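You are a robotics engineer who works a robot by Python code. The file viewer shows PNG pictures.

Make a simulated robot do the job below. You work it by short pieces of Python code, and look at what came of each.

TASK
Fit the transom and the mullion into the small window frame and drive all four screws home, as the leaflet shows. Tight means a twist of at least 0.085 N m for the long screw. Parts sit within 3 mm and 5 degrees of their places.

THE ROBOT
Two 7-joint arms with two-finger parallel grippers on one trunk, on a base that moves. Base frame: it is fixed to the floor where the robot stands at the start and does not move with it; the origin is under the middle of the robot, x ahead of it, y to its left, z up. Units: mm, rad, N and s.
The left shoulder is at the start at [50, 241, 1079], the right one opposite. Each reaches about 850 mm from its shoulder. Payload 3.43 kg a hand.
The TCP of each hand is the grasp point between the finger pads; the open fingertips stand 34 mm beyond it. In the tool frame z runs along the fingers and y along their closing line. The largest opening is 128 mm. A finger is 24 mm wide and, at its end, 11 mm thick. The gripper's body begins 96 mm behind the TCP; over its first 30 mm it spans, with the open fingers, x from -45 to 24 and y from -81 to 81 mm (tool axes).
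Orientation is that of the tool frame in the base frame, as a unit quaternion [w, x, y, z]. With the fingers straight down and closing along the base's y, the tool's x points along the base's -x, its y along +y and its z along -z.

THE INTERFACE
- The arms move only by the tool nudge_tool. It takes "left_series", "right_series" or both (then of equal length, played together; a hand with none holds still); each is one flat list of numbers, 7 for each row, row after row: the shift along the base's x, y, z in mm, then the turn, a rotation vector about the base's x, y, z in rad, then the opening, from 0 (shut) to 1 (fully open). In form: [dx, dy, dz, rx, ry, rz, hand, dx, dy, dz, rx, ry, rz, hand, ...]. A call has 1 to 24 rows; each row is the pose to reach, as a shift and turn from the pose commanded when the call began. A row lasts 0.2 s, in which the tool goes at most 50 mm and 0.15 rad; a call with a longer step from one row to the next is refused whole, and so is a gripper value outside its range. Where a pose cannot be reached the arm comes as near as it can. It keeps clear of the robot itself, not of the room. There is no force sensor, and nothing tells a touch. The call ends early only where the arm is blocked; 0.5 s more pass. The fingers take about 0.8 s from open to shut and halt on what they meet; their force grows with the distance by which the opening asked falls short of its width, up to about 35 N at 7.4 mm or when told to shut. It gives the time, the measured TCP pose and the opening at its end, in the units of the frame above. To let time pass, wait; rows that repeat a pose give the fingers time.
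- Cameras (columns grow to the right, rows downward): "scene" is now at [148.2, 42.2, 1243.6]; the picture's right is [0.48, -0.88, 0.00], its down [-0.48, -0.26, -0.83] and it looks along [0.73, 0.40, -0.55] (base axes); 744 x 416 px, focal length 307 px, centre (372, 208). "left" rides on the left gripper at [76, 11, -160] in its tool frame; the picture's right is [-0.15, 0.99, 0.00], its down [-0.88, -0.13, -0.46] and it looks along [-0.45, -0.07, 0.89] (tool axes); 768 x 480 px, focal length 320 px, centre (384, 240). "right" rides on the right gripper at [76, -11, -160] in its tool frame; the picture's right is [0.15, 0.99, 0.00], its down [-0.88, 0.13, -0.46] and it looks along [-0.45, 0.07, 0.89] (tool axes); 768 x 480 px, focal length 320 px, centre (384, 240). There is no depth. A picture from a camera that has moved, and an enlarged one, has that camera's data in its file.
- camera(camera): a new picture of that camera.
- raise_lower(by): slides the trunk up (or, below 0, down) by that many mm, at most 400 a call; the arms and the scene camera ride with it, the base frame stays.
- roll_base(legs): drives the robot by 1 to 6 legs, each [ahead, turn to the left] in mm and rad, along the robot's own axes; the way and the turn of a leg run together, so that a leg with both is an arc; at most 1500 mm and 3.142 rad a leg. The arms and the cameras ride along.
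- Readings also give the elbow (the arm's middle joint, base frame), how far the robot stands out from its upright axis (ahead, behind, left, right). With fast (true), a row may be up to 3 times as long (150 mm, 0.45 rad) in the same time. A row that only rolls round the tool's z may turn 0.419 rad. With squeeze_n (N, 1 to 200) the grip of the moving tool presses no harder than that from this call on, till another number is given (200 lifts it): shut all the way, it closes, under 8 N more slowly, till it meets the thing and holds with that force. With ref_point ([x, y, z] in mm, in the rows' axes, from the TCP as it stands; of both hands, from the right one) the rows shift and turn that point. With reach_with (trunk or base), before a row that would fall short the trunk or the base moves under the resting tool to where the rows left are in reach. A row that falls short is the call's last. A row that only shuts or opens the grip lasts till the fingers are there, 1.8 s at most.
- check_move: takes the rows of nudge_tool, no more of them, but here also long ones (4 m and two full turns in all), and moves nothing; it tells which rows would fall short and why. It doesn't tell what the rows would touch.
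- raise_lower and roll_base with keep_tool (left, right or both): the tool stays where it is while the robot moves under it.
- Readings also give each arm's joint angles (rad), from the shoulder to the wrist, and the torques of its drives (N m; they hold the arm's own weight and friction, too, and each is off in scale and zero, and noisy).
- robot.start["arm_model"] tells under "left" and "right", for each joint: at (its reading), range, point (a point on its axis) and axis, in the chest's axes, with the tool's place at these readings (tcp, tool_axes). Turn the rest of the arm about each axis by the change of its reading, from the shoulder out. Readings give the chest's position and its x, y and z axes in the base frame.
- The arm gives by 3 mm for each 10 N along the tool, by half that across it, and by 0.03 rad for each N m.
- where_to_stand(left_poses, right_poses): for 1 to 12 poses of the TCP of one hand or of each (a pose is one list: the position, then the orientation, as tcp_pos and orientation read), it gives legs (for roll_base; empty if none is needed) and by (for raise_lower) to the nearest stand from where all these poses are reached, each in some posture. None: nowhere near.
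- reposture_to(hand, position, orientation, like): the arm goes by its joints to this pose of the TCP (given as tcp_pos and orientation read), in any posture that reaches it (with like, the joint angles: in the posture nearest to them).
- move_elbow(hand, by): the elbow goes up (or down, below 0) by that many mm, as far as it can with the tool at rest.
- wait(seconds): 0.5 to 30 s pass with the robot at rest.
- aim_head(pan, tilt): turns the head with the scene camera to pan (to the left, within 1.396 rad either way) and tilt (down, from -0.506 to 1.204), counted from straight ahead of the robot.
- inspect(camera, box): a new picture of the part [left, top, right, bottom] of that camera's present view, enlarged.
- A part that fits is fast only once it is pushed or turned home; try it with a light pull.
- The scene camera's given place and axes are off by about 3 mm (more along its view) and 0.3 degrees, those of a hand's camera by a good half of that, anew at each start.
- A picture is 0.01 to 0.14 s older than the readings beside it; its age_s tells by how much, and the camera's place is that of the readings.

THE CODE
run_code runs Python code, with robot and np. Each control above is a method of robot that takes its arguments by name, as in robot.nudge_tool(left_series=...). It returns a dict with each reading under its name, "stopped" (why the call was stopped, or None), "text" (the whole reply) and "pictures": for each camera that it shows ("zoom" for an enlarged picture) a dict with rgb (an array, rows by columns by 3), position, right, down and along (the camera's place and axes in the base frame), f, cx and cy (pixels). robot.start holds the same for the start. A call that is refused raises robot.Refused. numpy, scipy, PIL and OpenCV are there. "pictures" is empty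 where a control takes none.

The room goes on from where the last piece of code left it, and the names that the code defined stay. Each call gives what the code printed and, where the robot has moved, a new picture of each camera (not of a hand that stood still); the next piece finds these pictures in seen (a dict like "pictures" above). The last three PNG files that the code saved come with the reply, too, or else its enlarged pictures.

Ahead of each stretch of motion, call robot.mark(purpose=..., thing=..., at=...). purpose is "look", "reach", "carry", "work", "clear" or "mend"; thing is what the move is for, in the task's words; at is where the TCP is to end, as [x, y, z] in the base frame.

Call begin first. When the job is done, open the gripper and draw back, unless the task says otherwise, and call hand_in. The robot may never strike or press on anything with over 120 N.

Request:
begin()

```text
The code runs in /workdir/runs/start0.
t: 0.0
left_tcp_pos: [192.0, 237.1, 1209.7]
left_orientation: [0.001, 0.0, 1.0, 0.0]
left_finger_gap: 128.1
left_joint angles: [0.108, 2.339, 0.955, 1.871, -0.367, 1.997, -2.166]
left_joint torques: [2.0, 5.39, 1.63, -4.53, 0.07, 0.02, -0.01]
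left_elbow: [38.6, 452.8, 1305.1]
right_tcp_pos: [299.6, 51.4, 1163.8]
right_orientation: [0.001, 0.0, 1.0, 0.0]
right_finger_gap: 128.2
right_joint angles: [2.243, -0.002, -1.255, 1.347, -0.932, 1.953, -1.553]
right_joint torques: [10.51, 3.3, 4.83, -2.66, 0.07, 0.01, -0.12]
right_elbow: [289.3, -223.6, 1274.4]
trunk travel left (down, up): [-250.0, 151.0]
robot x, y, heading: [-4.1, -3.2, -0.004]
stands out: [360.0, 280.0, 526.0, 297.0]
chest position: [-1.2, 0.6, 1078.7]
chest axes: [[1.0, 0.0, 0.0], [0.0, 1.0, 0.0], [0.0, 0.0, 1.0]]
head pan, tilt: [0.496, 0.585]
at 0 s; pictures: scene, right, left
```

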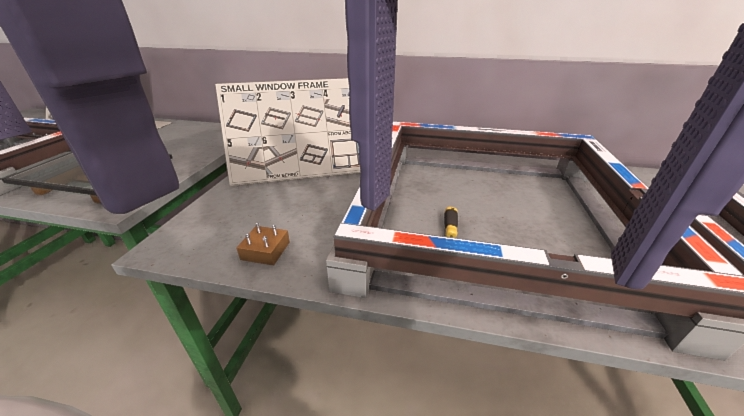

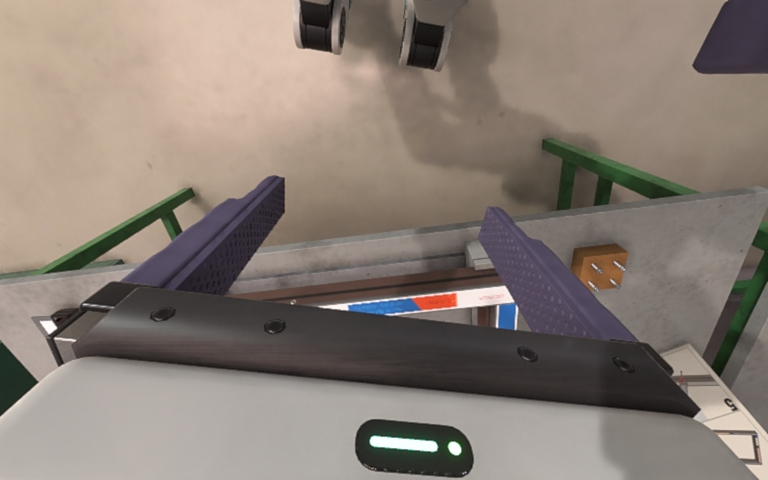

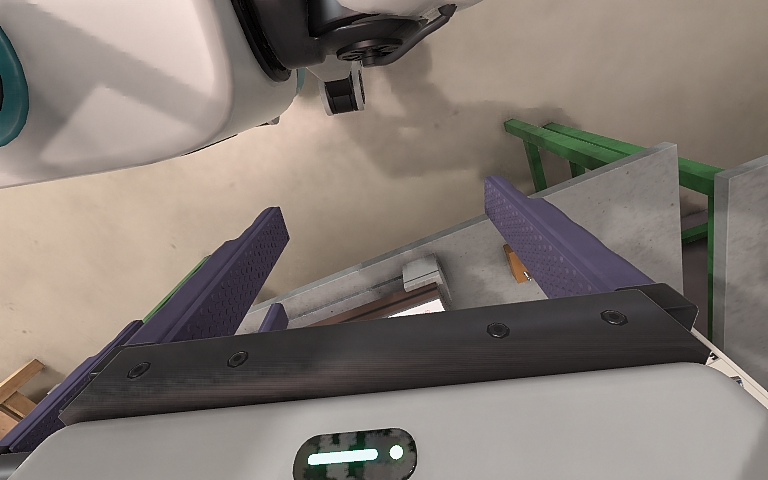

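```python
import json
print(robot.start.keys())
print(robot.start["arm_model"])
print(robot.start["text"])
r=robot.inspect(camera="scene", box=[205,65,375,190])
print(r["text"])
```

```text
dict_keys(['stopped', 'text', 't', 'left_tcp_pos', 'left_orientation', 'left_finger_gap', 'left_joint angles', 'left_joint torques', 'left_elbow', 'right_tcp_pos', 'right_orientation', 'right_finger_gap', 'right_joint angles', 'right_joint torques', 'right_elbow', 'trunk travel left (down, up)', 'robot x, y, heading', 'stands out', 'chest position', 'chest axes', 'head pan, tilt', 'pictures', 'arm_model'])
{'left': {'at': [0.10751, 2.33909, 0.95435, 1.87082, -0.36565, 1.99578, -2.1663], 'range': [[-1.15192, 2.96706], [-0.40143, 2.56563], [-2.56563, 2.56563], [0.03491, 2.51327], [-2.86234, 2.86234], [-2.00713, 2.00713], [-3.00197, 3.00197]], 'point': [[50.0, 176.8, 0.0], [50.0, 241.2, 0.0], [43.1, 308.0, 64.3], [37.1, 452.7, 227.1], [87.8, 390.7, 283.7], [192.1, 236.9, 367.8], [192.1, 236.9, 312.8]], 'axis': [[0.0, -1.0, 0.0], [0.9942, 0.0, 0.1073], [0.0745, -0.7191, -0.6909], [0.8558, 0.4018, -0.3259], [-0.5111, 0.7541, -0.4124], [0.8278, 0.561, -0.0001], [0.0001, 0.0001, 1.0]], 'slides': [False, False, False, False, False, False, False], 'tcp': [192.0, 236.9, 131.8], 'tool_axes': [[-1.0, 0.0, 0.0001], [0.0, 1.0, -0.0001], [-0.0001, -0.0001, -1.0]]}, 'right': {'at': [2.24205, -0.0014, -1.25524, 1.34757, -0.93201, 1.95372, -1.55387], 'range': [[-1.15192, 2.96706], [-0.40143, 2.56563], [-2.56563, 2.56563], [0.03491, 2.51327], [-2.86234, 2.86234], [-2.00713, 2.00713], [-3.00197, 3.00197]], 'point': [[50.0, -176.7, 0.0], [50.0, -241.1, 0.0], [122.8, -241.0, 57.8], [288.8, -221.7, 197.7], [303.5, -136.8, 244.6], [300.2, 52.3, 320.9], [300.2, 52.4, 265.9]], 'axis': [[0.0, -1.0, 0.0], [0.622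, 0.0, -0.783], [0.783, 0.0015, 0.622], [-0.5909, -0.3104, 0.7446], [-0.0159, 0.9273, 0.3739], [-0.9999, -0.0172, 0.0001], [-0.0001, 0.0003, -1.0]], 'slides': [False, False, False, False, False, False, False], 'tcp': [300.2, 52.4, 84.9], 'tool_axes': [[-1.0, -0.0003, 0.0001], [-0.0003, 1.0, 0.0003], [-0.0001, 0.0003, -1.0]]}}
t: 0.0
left_tcp_pos: [192.0, 237.1, 1209.7]
left_orientation: [0.001, 0.0, 1.0, 0.0]
left_finger_gap: 128.1
left_joint angles: [0.108, 2.339, 0.955, 1.871, -0.367, 1.997, -2.166]
left_joint torques: [2.0, 5.39, 1.63, -4.53, 0.07, 0.02, -0.01]
left_elbow: [38.6, 452.8, 1305.1]
right_tcp_pos: [299.6, 51.4, 1163.8]
right_orientation: [0.001, 0.0, 1.0, 0.0]
right_finger_gap: 128.2
right_joint angles: [2.243, -0.002, -1.255, 1.347, -0.932, 1.953, -1.553]
right_joint torques: [10.51, 3.3, 4.83, -2.66, 0.07, 0.01, -0.12]
right_elbow: [289.3, -223.6, 1274.4]
trunk travel left (down, up): [-250.0, 151.0]
robot x, y, heading: [-4.1, -3.2, -0.004]
stands out: [360.0, 280.0, 526.0, 297.0]
chest position: [-1.2, 0.6, 1078.7]
chest axes: [[1.0, 0.0, 0.0], [0.0, 1.0, 0.0], [0.0, 0.0, 1.0]]
head pan, tilt: [0.496, 0.585]
3.33 times; it has an f, cx and cy of its own
at 0 s; pictures: 002_zoom.png
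```

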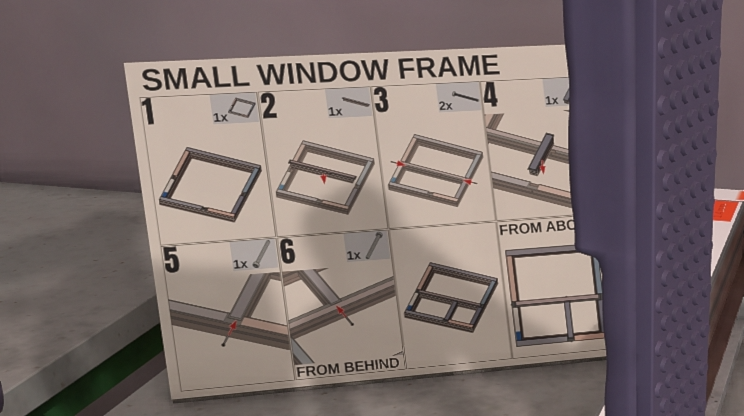

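```python
from PIL import Image
import cv2
def save(p,name,scale=1):
    im=Image.fromarray(np.asarray(p['rgb'] if isinstance(p,dict) else p).astype(np.uint8))
    if scale!=1: im=im.resize((int(im.width*scale),int(im.height*scale)),Image.LANCZOS)
    im.save(name)
def zoom(cam,box,name=None,scale=1):
    r=robot.inspect(camera=cam,box=[int(b) for b in box]); p=r['pictures']['zoom']
    if name: save(p,name,scale)
    return p
p=zoom('scene',[225,80,349,149],'a.png',2)
p=zoom('scene',[225,125,349,194],'b.png',2)
print({k:v for k,v in p.items() if k!='rgb'})
```

```text
{'position': array([ 148.2,   42.2, 1243.6]), 'right': array([ 0.476 , -0.8795,  0.    ]), 'down': array([-0.485 , -0.2625, -0.8342]), 'along': array([ 0.7336,  0.397 , -0.5515]), 'f': 1842.0, 'cx': 882.0, 'cy': 499.0, 'age_s': 0.052}
at 0 s; pictures: a.png, b.png
```

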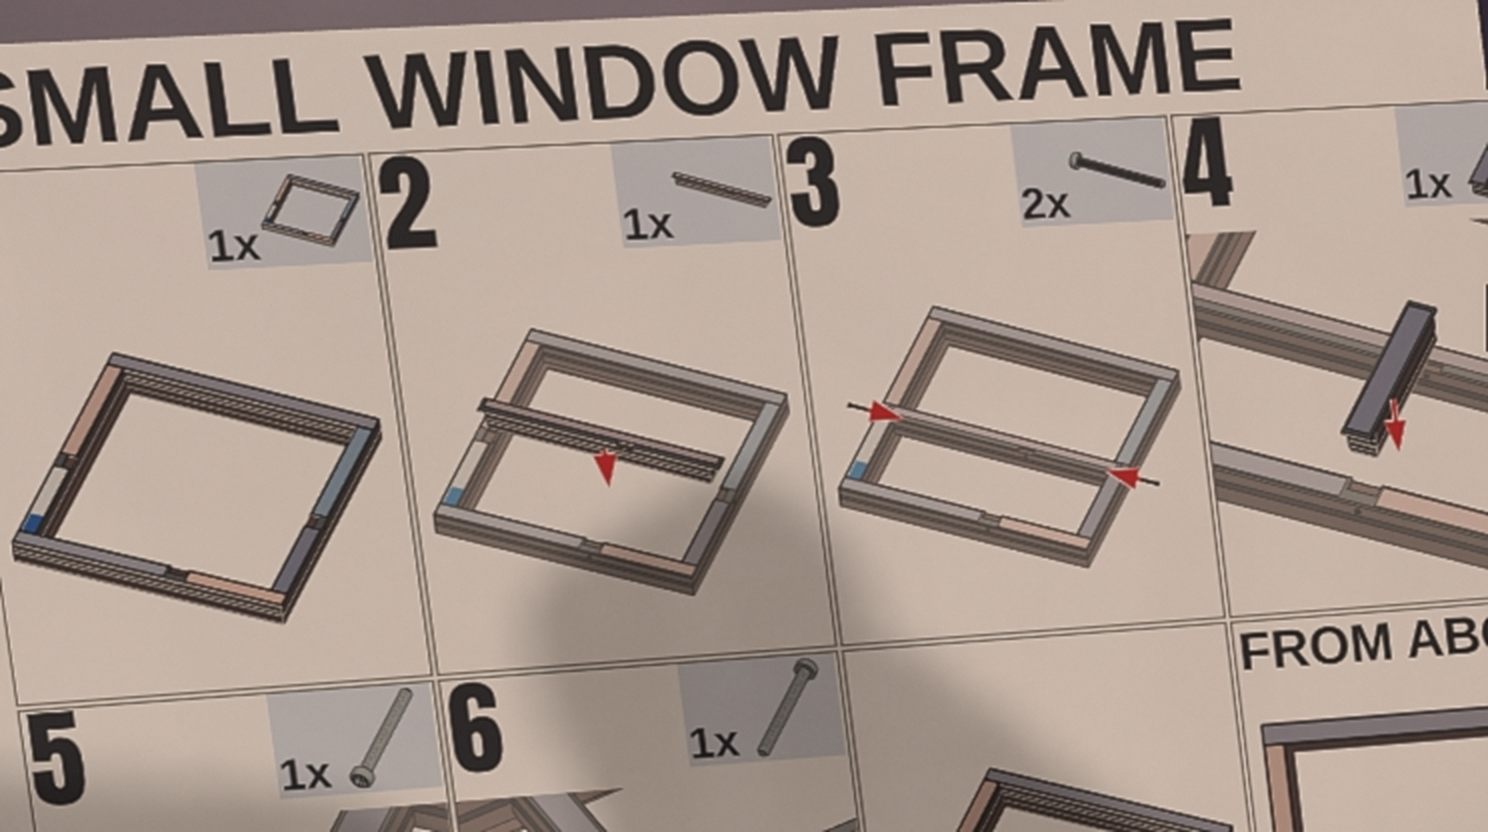

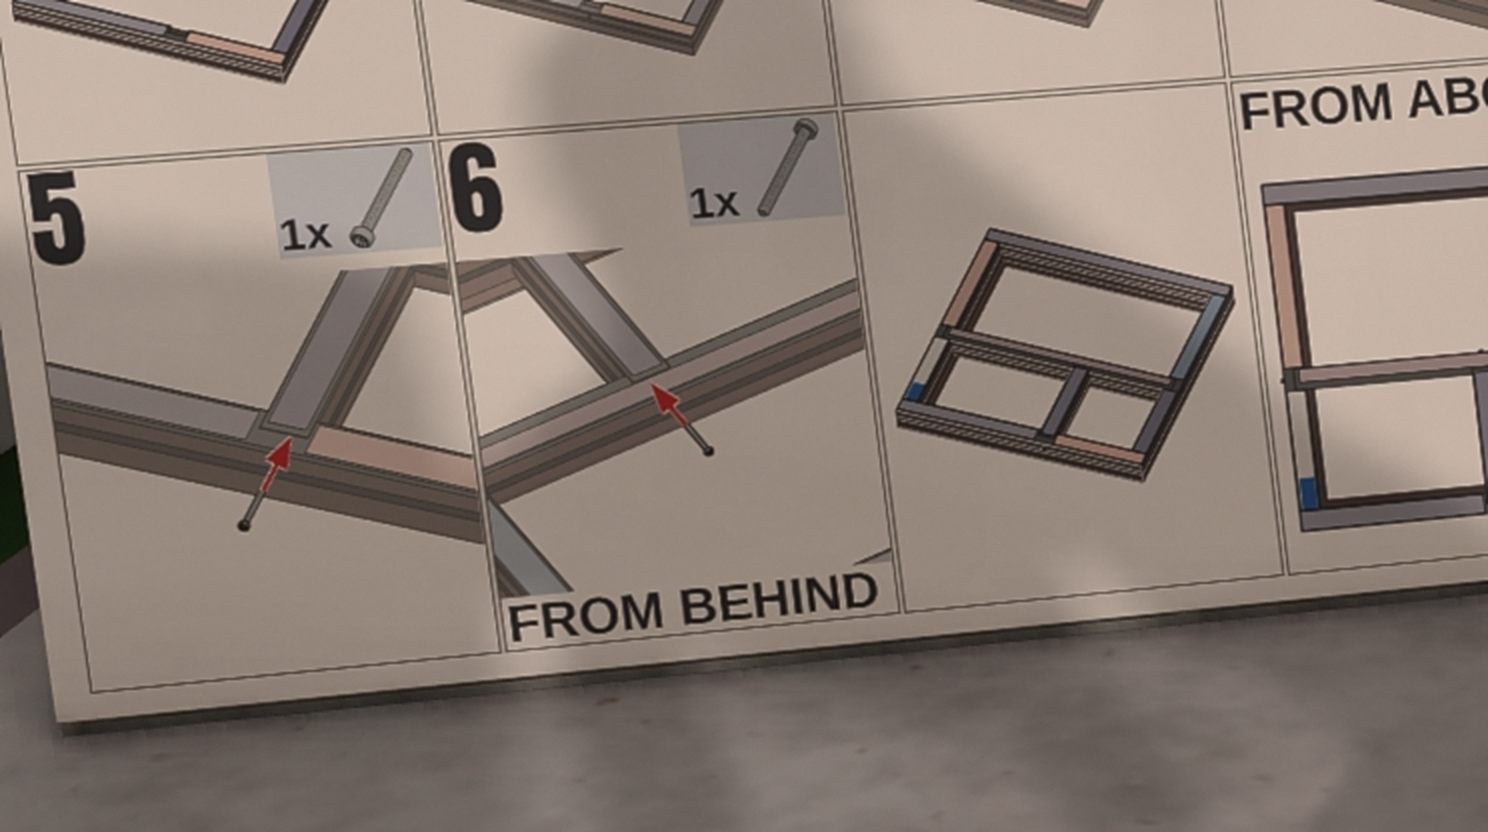

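```python
S0=robot.start['pictures']
p=zoom('scene',[202,208,326,277],'a.png',2); Zs0=p
p=zoom('scene',[390,190,514,259],'b.png',2); Zd0=p
p=zoom('scene',[500,230,624,299],'c.png',2); Zf0=p
```

```text
at 0 s; pictures: a.png, b.png, c.png
```

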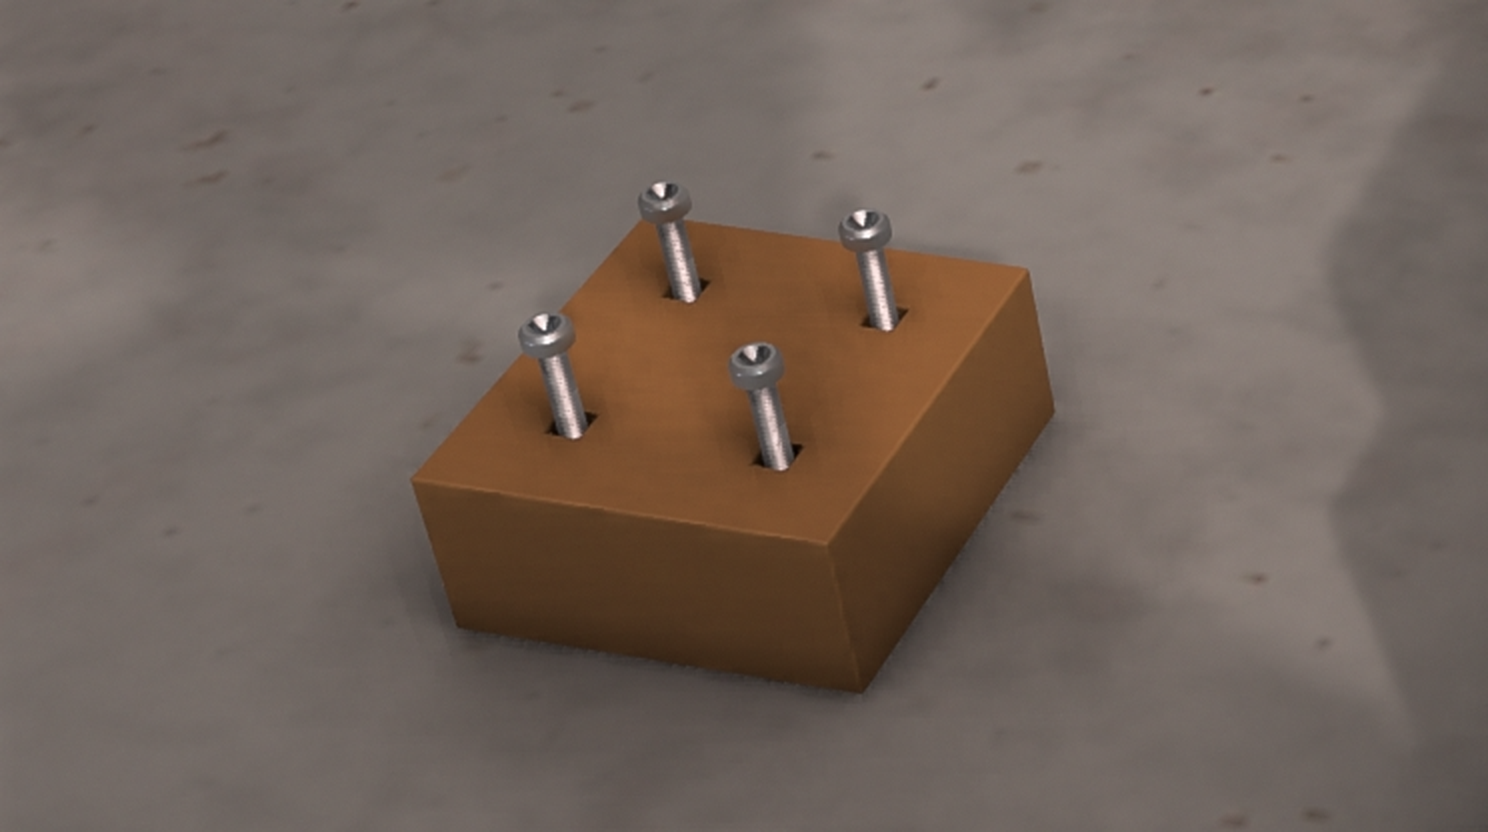

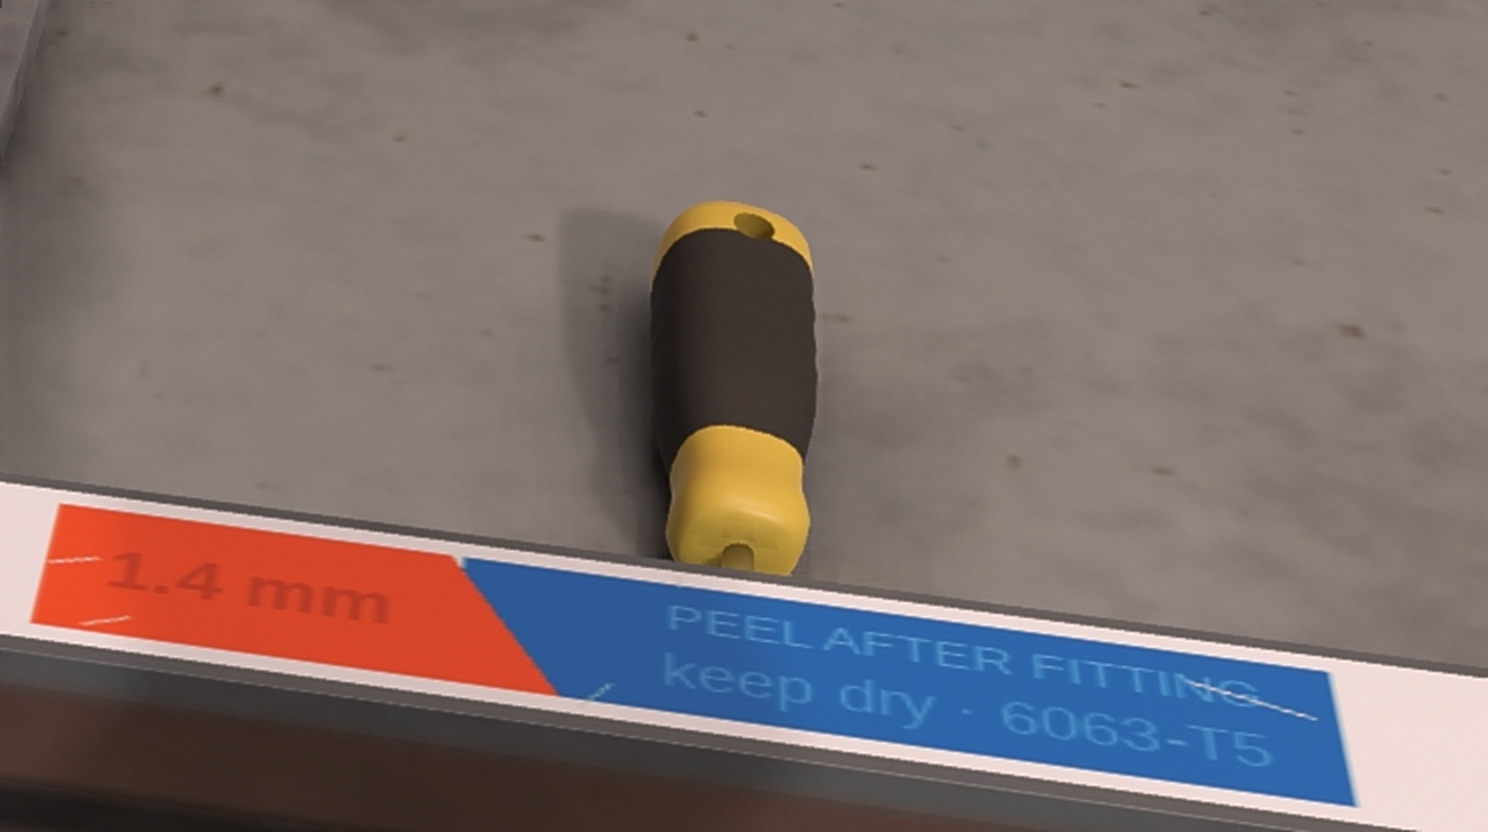

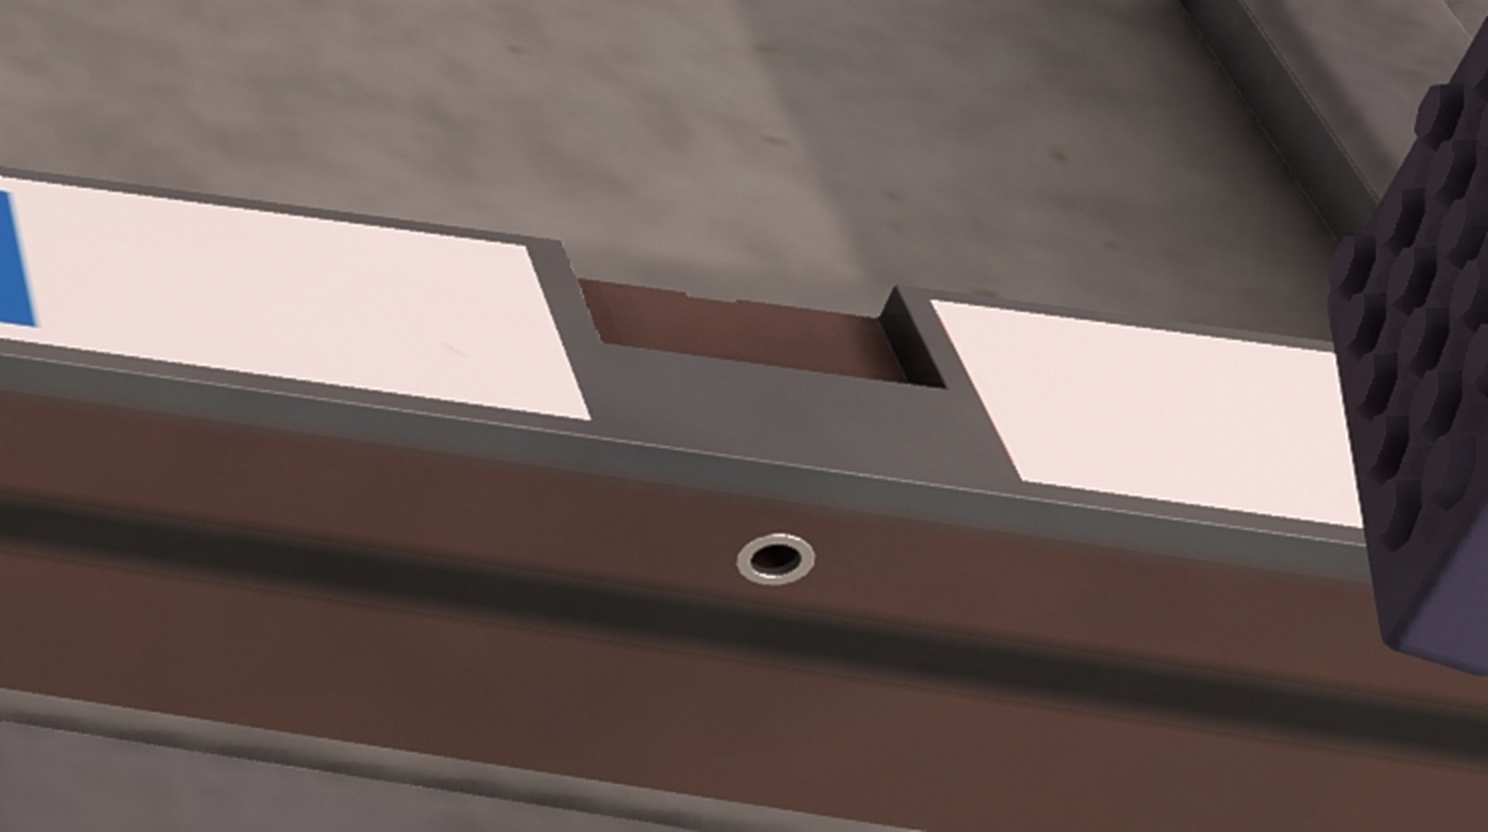

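```python
robot.mark(purpose="look", thing="transom and mullion", at=[299.6,51.4,1163.8])
r=robot.aim_head(pan=-0.4,tilt=0.6)
print(r['text'])
```

```text
t: 1.6
left_tcp_pos: [192.0, 237.1, 1209.7]
left_orientation: [0.001, 0.0, 1.0, 0.0]
left_finger_gap: 128.1
left_joint angles: [0.108, 2.339, 0.955, 1.871, -0.367, 1.997, -2.166]
left_joint torques: [2.02, 5.37, 1.64, -4.35, 0.07, 0.01, -0.02]
left_elbow: [38.6, 452.8, 1305.1]
right_tcp_pos: [299.6, 51.4, 1163.8]
right_orientation: [0.001, 0.0, 1.0, 0.0]
right_finger_gap: 128.2
right_joint angles: [2.243, -0.002, -1.255, 1.347, -0.932, 1.953, -1.553]
right_joint torques: [10.58, 3.4, 4.9, -2.77, 0.06, -0.03, -0.1]
right_elbow: [289.3, -223.6, 1274.4]
trunk travel left (down, up): [-250.0, 151.0]
robot x, y, heading: [-4.1, -3.2, -0.004]
stands out: [360.0, 280.0, 526.0, 297.0]
chest position: [-1.2, 0.6, 1078.7]
chest axes: [[1.0, 0.0, 0.0], [0.0, 1.0, 0.0], [0.0, 0.0, 1.0]]
head pan, tilt: [-0.4, 0.599]
at 2 s; pictures: scene
```

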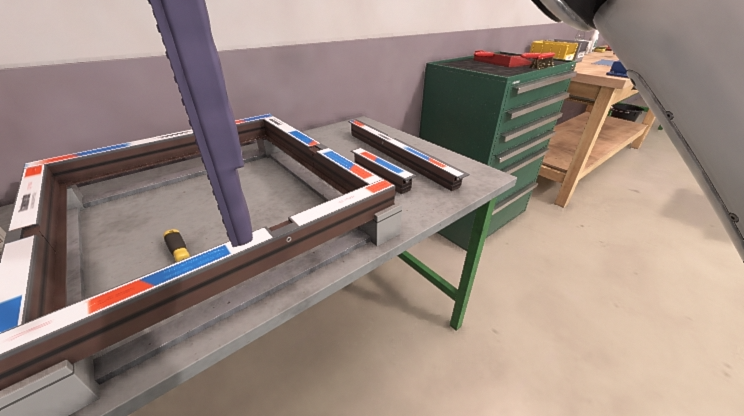

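```python
S1=seen['scene']
print({k:v for k,v in S1.items() if k!='rgb'})
Z1a=zoom('scene',[340,110,490,200],'a.png',2)
Z1b=zoom('scene',[240,100,364,169],'b.png',2)
Z1c=zoom('scene',[300,170,424,259],'c.png',2)
for z in (Z1a,Z1b,Z1c): print(z['f'],z['cx'],z['cy'],z['rgb'].shape)
```

```text
{'position': array([ 151.5,  -34.5, 1242.3]), 'right': array([-0.3898, -0.9209,  0.    ]), 'down': array([-0.5192,  0.2198, -0.8259]), 'along': array([ 0.7606, -0.322 , -0.5638]), 'f': 307.0, 'cx': 372.0, 'cy': 208.0, 'age_s': 0.02}
1419.0 173.2 453.0 (416, 744, 3)
1842.0 792.0 649.0 (416, 744, 3)
1434.9 418.7 177.6 (416, 744, 3)
at 2 s; pictures: a.png, b.png, c.png
```

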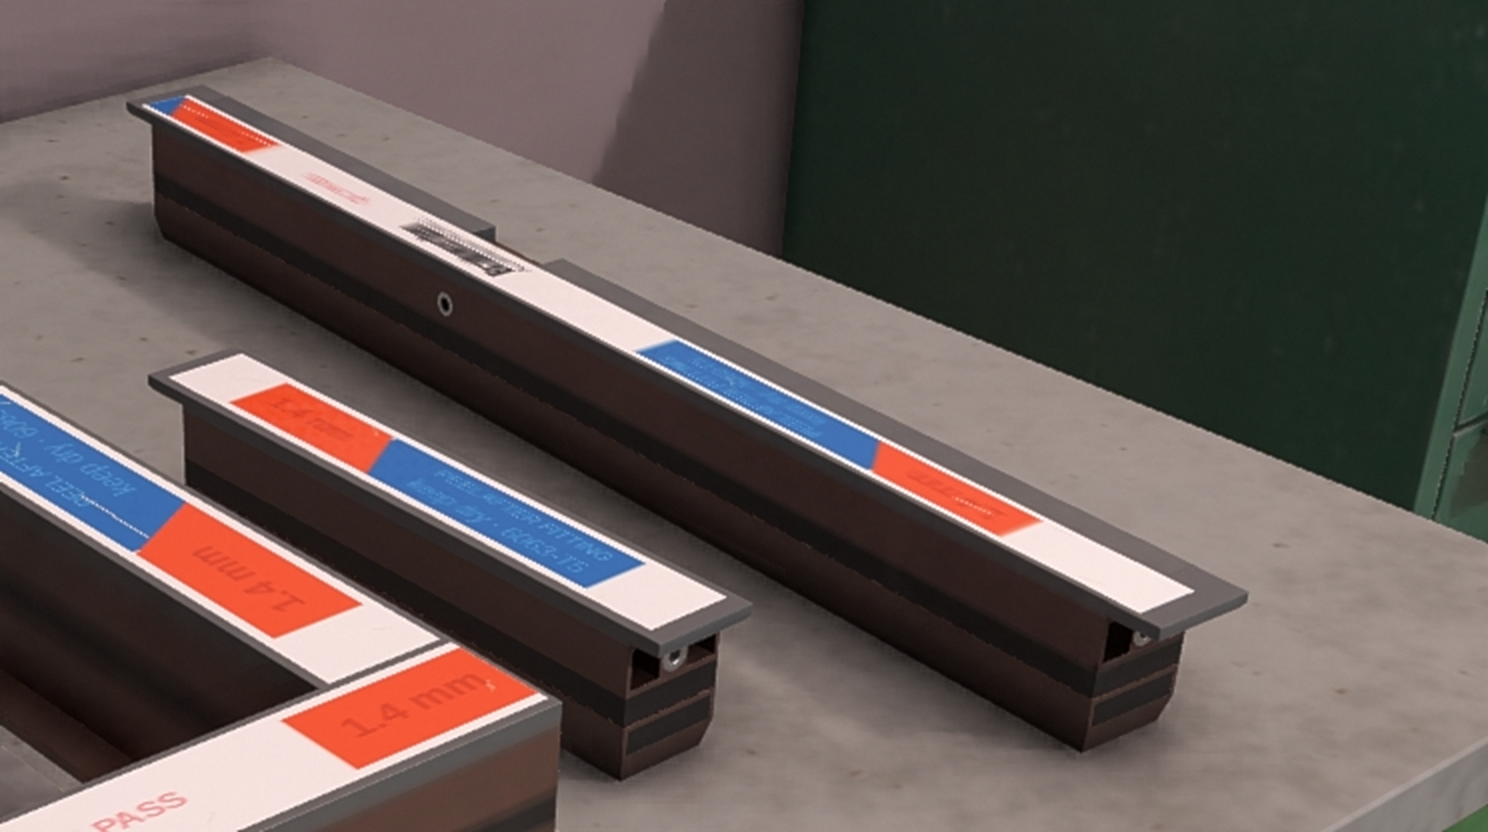

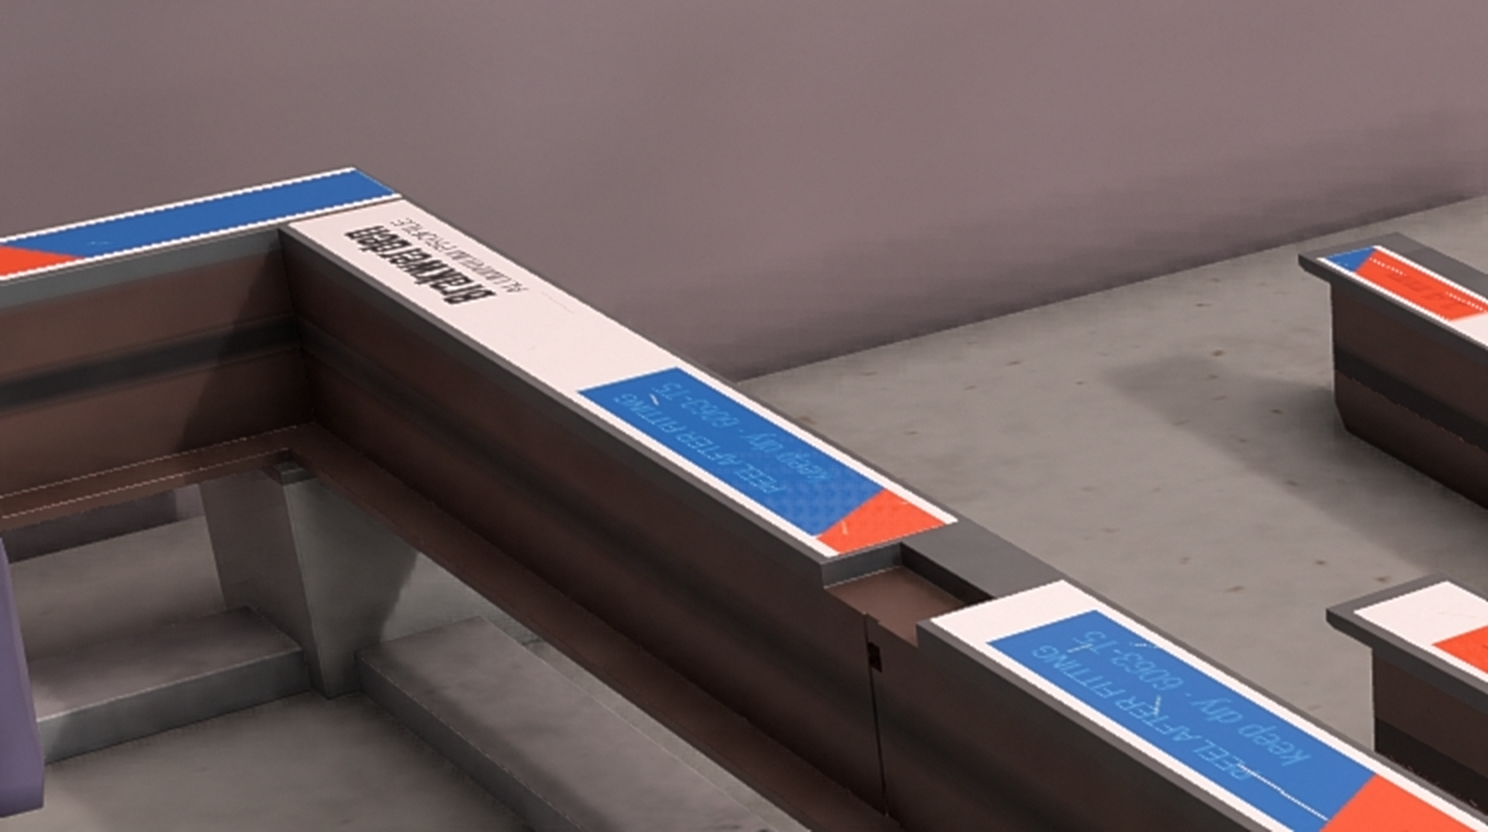

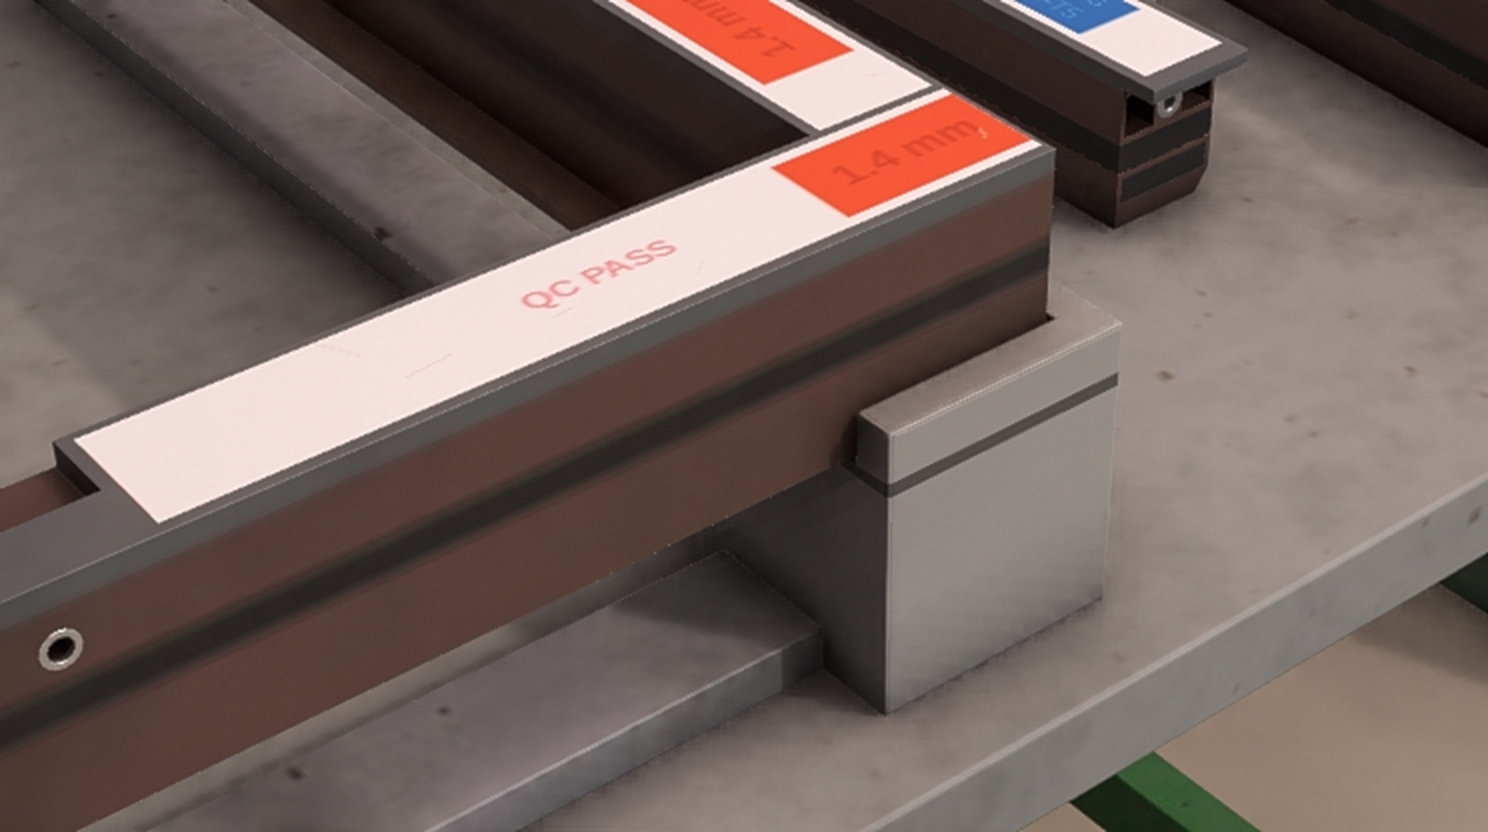

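```python
np.set_printoptions(precision=2,suppress=True,linewidth=160)
from scipy.spatial.transform import Rotation as Rot
def ray(p,u,v):
    d=np.array(p['along'])+np.array(p['right'])*(u-p['cx'])/p['f']+np.array(p['down'])*(v-p['cy'])/p['f']
    return np.array(p['position'],float),d/np.linalg.norm(d)
def onz(p,u,v,z):
    o,d=ray(p,u,v); return o+d*(z-o[2])/d[2]
def onplane(p,u,v,P0,n):
    o,d=ray(p,u,v); return o+d*np.dot(np.array(P0)-o,n)/np.dot(d,n)
def tri(*obs):
    A=np.zeros((3,3));b=np.zeros(3);rs=[]
    for p,u,v in obs:
        o,d=ray(p,u,v);M=np.eye(3)-np.outer(d,d);A+=M;b+=M@o;rs.append((o,M))
    X=np.linalg.solve(A,b)
    return X,np.array([np.linalg.norm(M@(X-o)) for o,M in rs])
def proj(p,X):
    d=np.array(X,float)-p['position']; z=d@p['along']
    return np.stack([p['cx']+p['f']*(d@p['right'])/z,p['cy']+p['f']*(d@p['down'])/z],-1)
print(tri((Zf0,388,279.5),(Z1c,30.5,324.5)))
print(tri((Zf0,388,279.5),(Z1c,30.5,324.5),(S0['right'],293,302)))
print('tape corner',tri((Zf0,511.5,240),(Z1c,79.5,261.5)), tri((Zf0,465.5,150),(Z1c,37.5,219.5)))
ZR0=zoom('right',[540,220,668,300],'a.png',2)
ZR1=zoom('right',[240,260,368,340],'b.png',2)
ZL0=zoom('left',[370,240,498,320],'c.png',2)
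```

```text
(array([601.43, -62.39, 882.72]), array([0.57, 0.57]))
(array([573.86, -58.4 , 903.78]), array([2.24, 2.64, 1.48]))
tape corner (array([612.01, -85.74, 898.94]), array([0.49, 0.49])) (array([646.53, -75.89, 898.68]), array([0.67, 0.67]))
at 2 s; pictures: a.png, b.png, c.png
```

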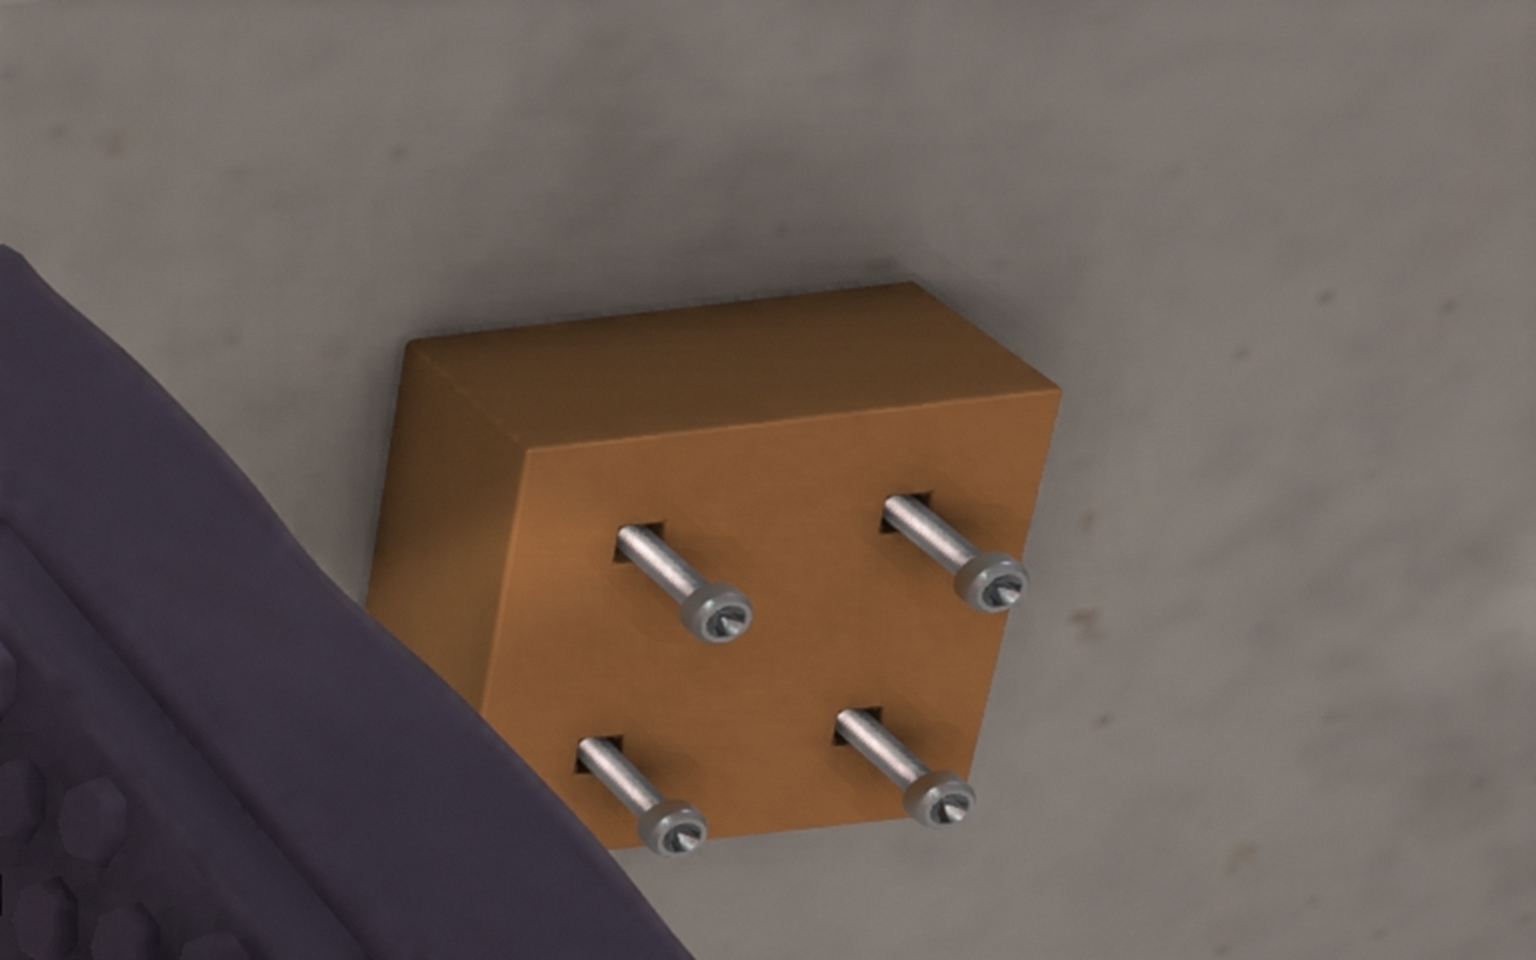

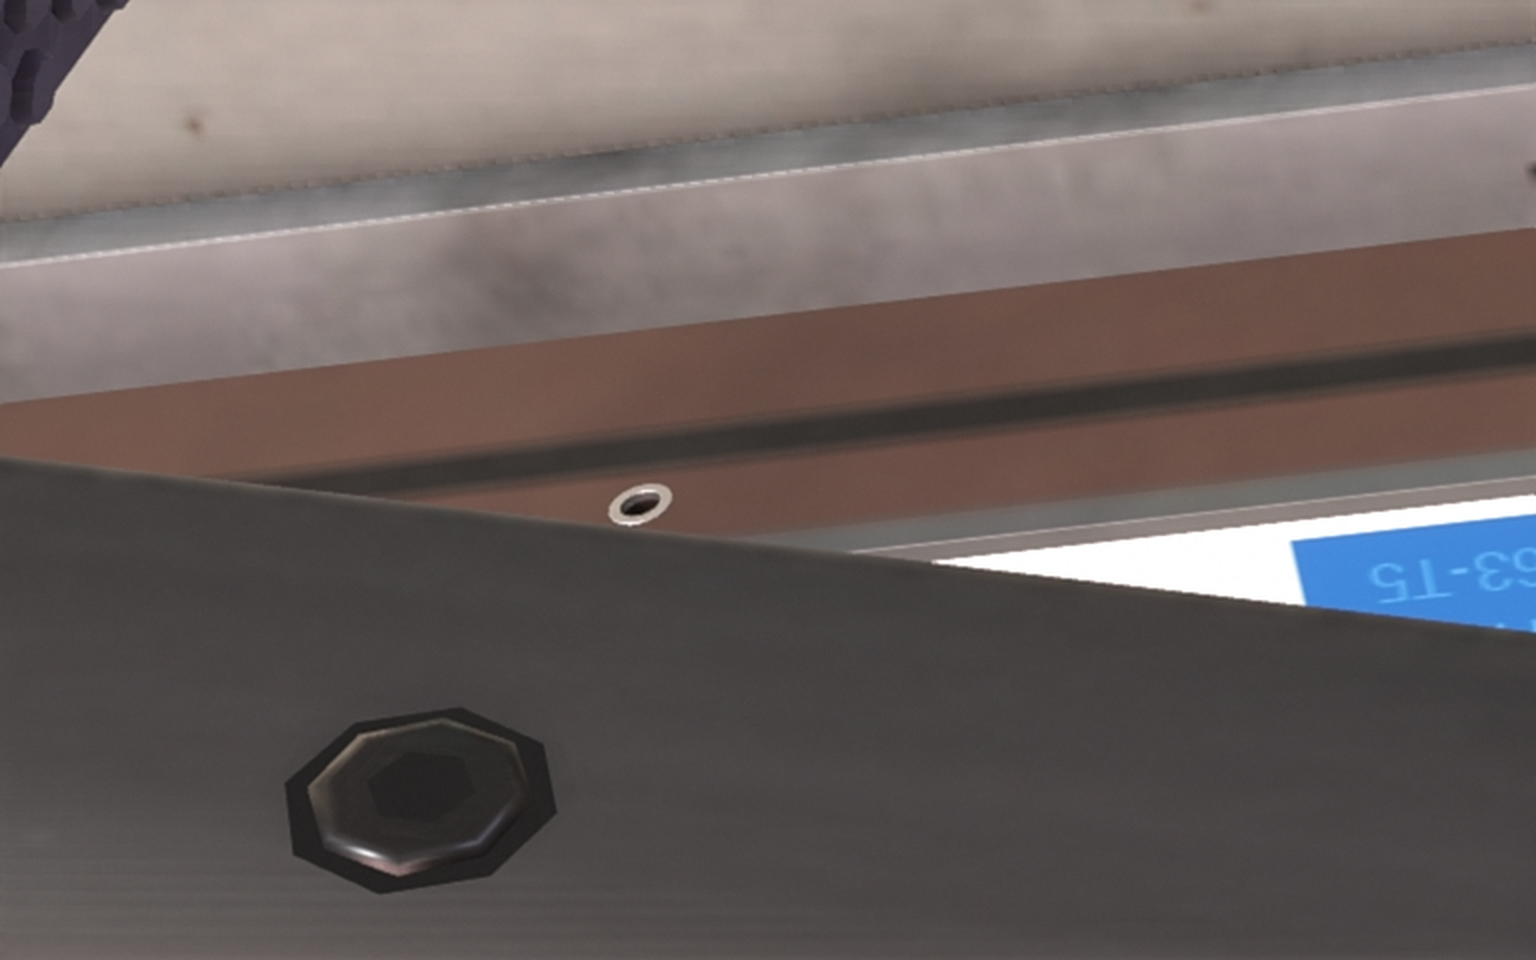

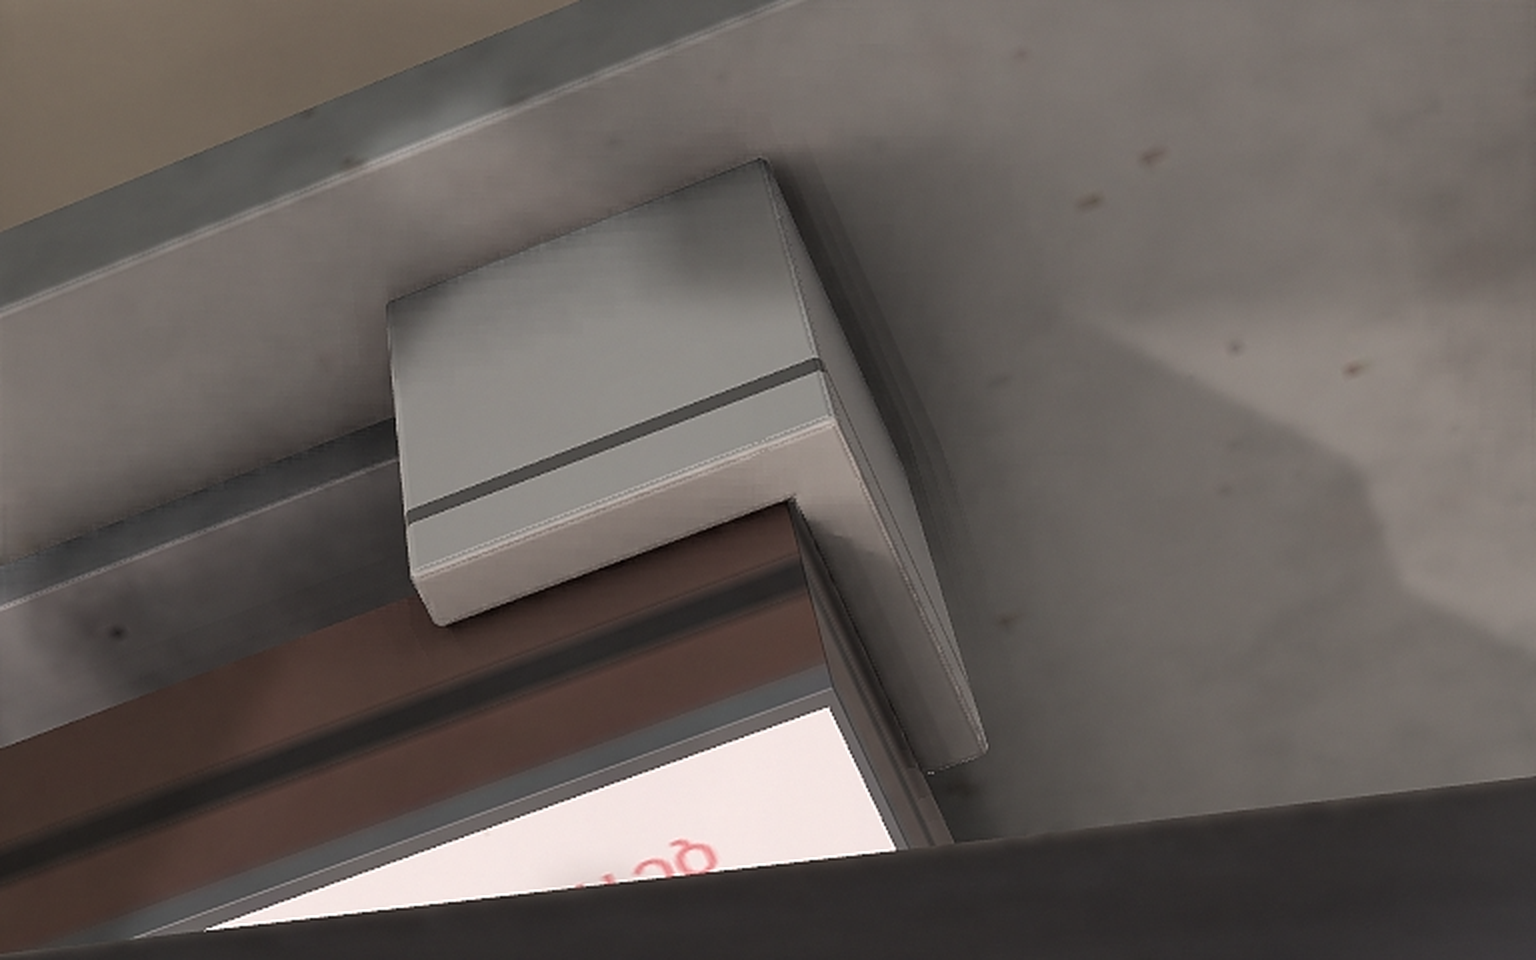

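```python
h=lambda p,u,v:(p,u/2,v/2)
print('hole',tri(h(Zf0,776,559),h(ZR1,640,505)),tri(h(Z1c,61,649),h(ZR1,640,505)))
print('blk top corner near right',tri(h(Zs0,828,544),h(ZR0,527,449)))
print('blk top corner near left',tri(h(Zs0,412,481),h(ZR0,1061,390)))
print('blk bot corner near right',tri(h(Zs0,863,693),h(ZR0,407,341)))
print('blk bot corner near left',tri(h(Zs0,458,627),h(ZR0,913,281)))
for a,b in [((755,354),(727,624)),((544,323),(1003,593)),((863,219),(682,839)),((663,191),(950,810))]:
    print('screw',tri(h(Zs0,*a),h(ZR0,*b)))
ZR2=zoom('right',[430,235,558,315],'a.png',2)
Z1d=zoom('scene',[0,140,150,300],'b.png',2)
Z1e=zoom('scene',[120,215,244,284],'c.png',2)
```

```text
hole (array([567.95, -55.55, 908.72]), array([0.8, 0.8])) (array([571.66, -58.9 , 905.82]), array([1.98, 1.98]))
blk top corner near right (array([454.82, 434.21, 834.85]), array([0.57, 0.57]))
blk top corner near left (array([435.  , 509.72, 832.43]), array([0.55, 0.55]))
blk bot corner near right (array([455.18, 434.84, 800.7 ]), array([0.61, 0.61]))
blk bot corner near left (array([433.47, 507.26, 801.43]), array([0.65, 0.65]))
screw (array([468.6 , 458.69, 855.66]), array([0.51, 0.51]))
screw (array([457.7 , 495.74, 855.8 ]), array([0.62, 0.62]))
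screw (array([505.6 , 469.57, 855.43]), array([0.64, 0.64]))
screw (array([494.65, 506.32, 855.76]), array([0.55, 0.55]))
at 2 s; pictures: a.png, b.png, c.png
```

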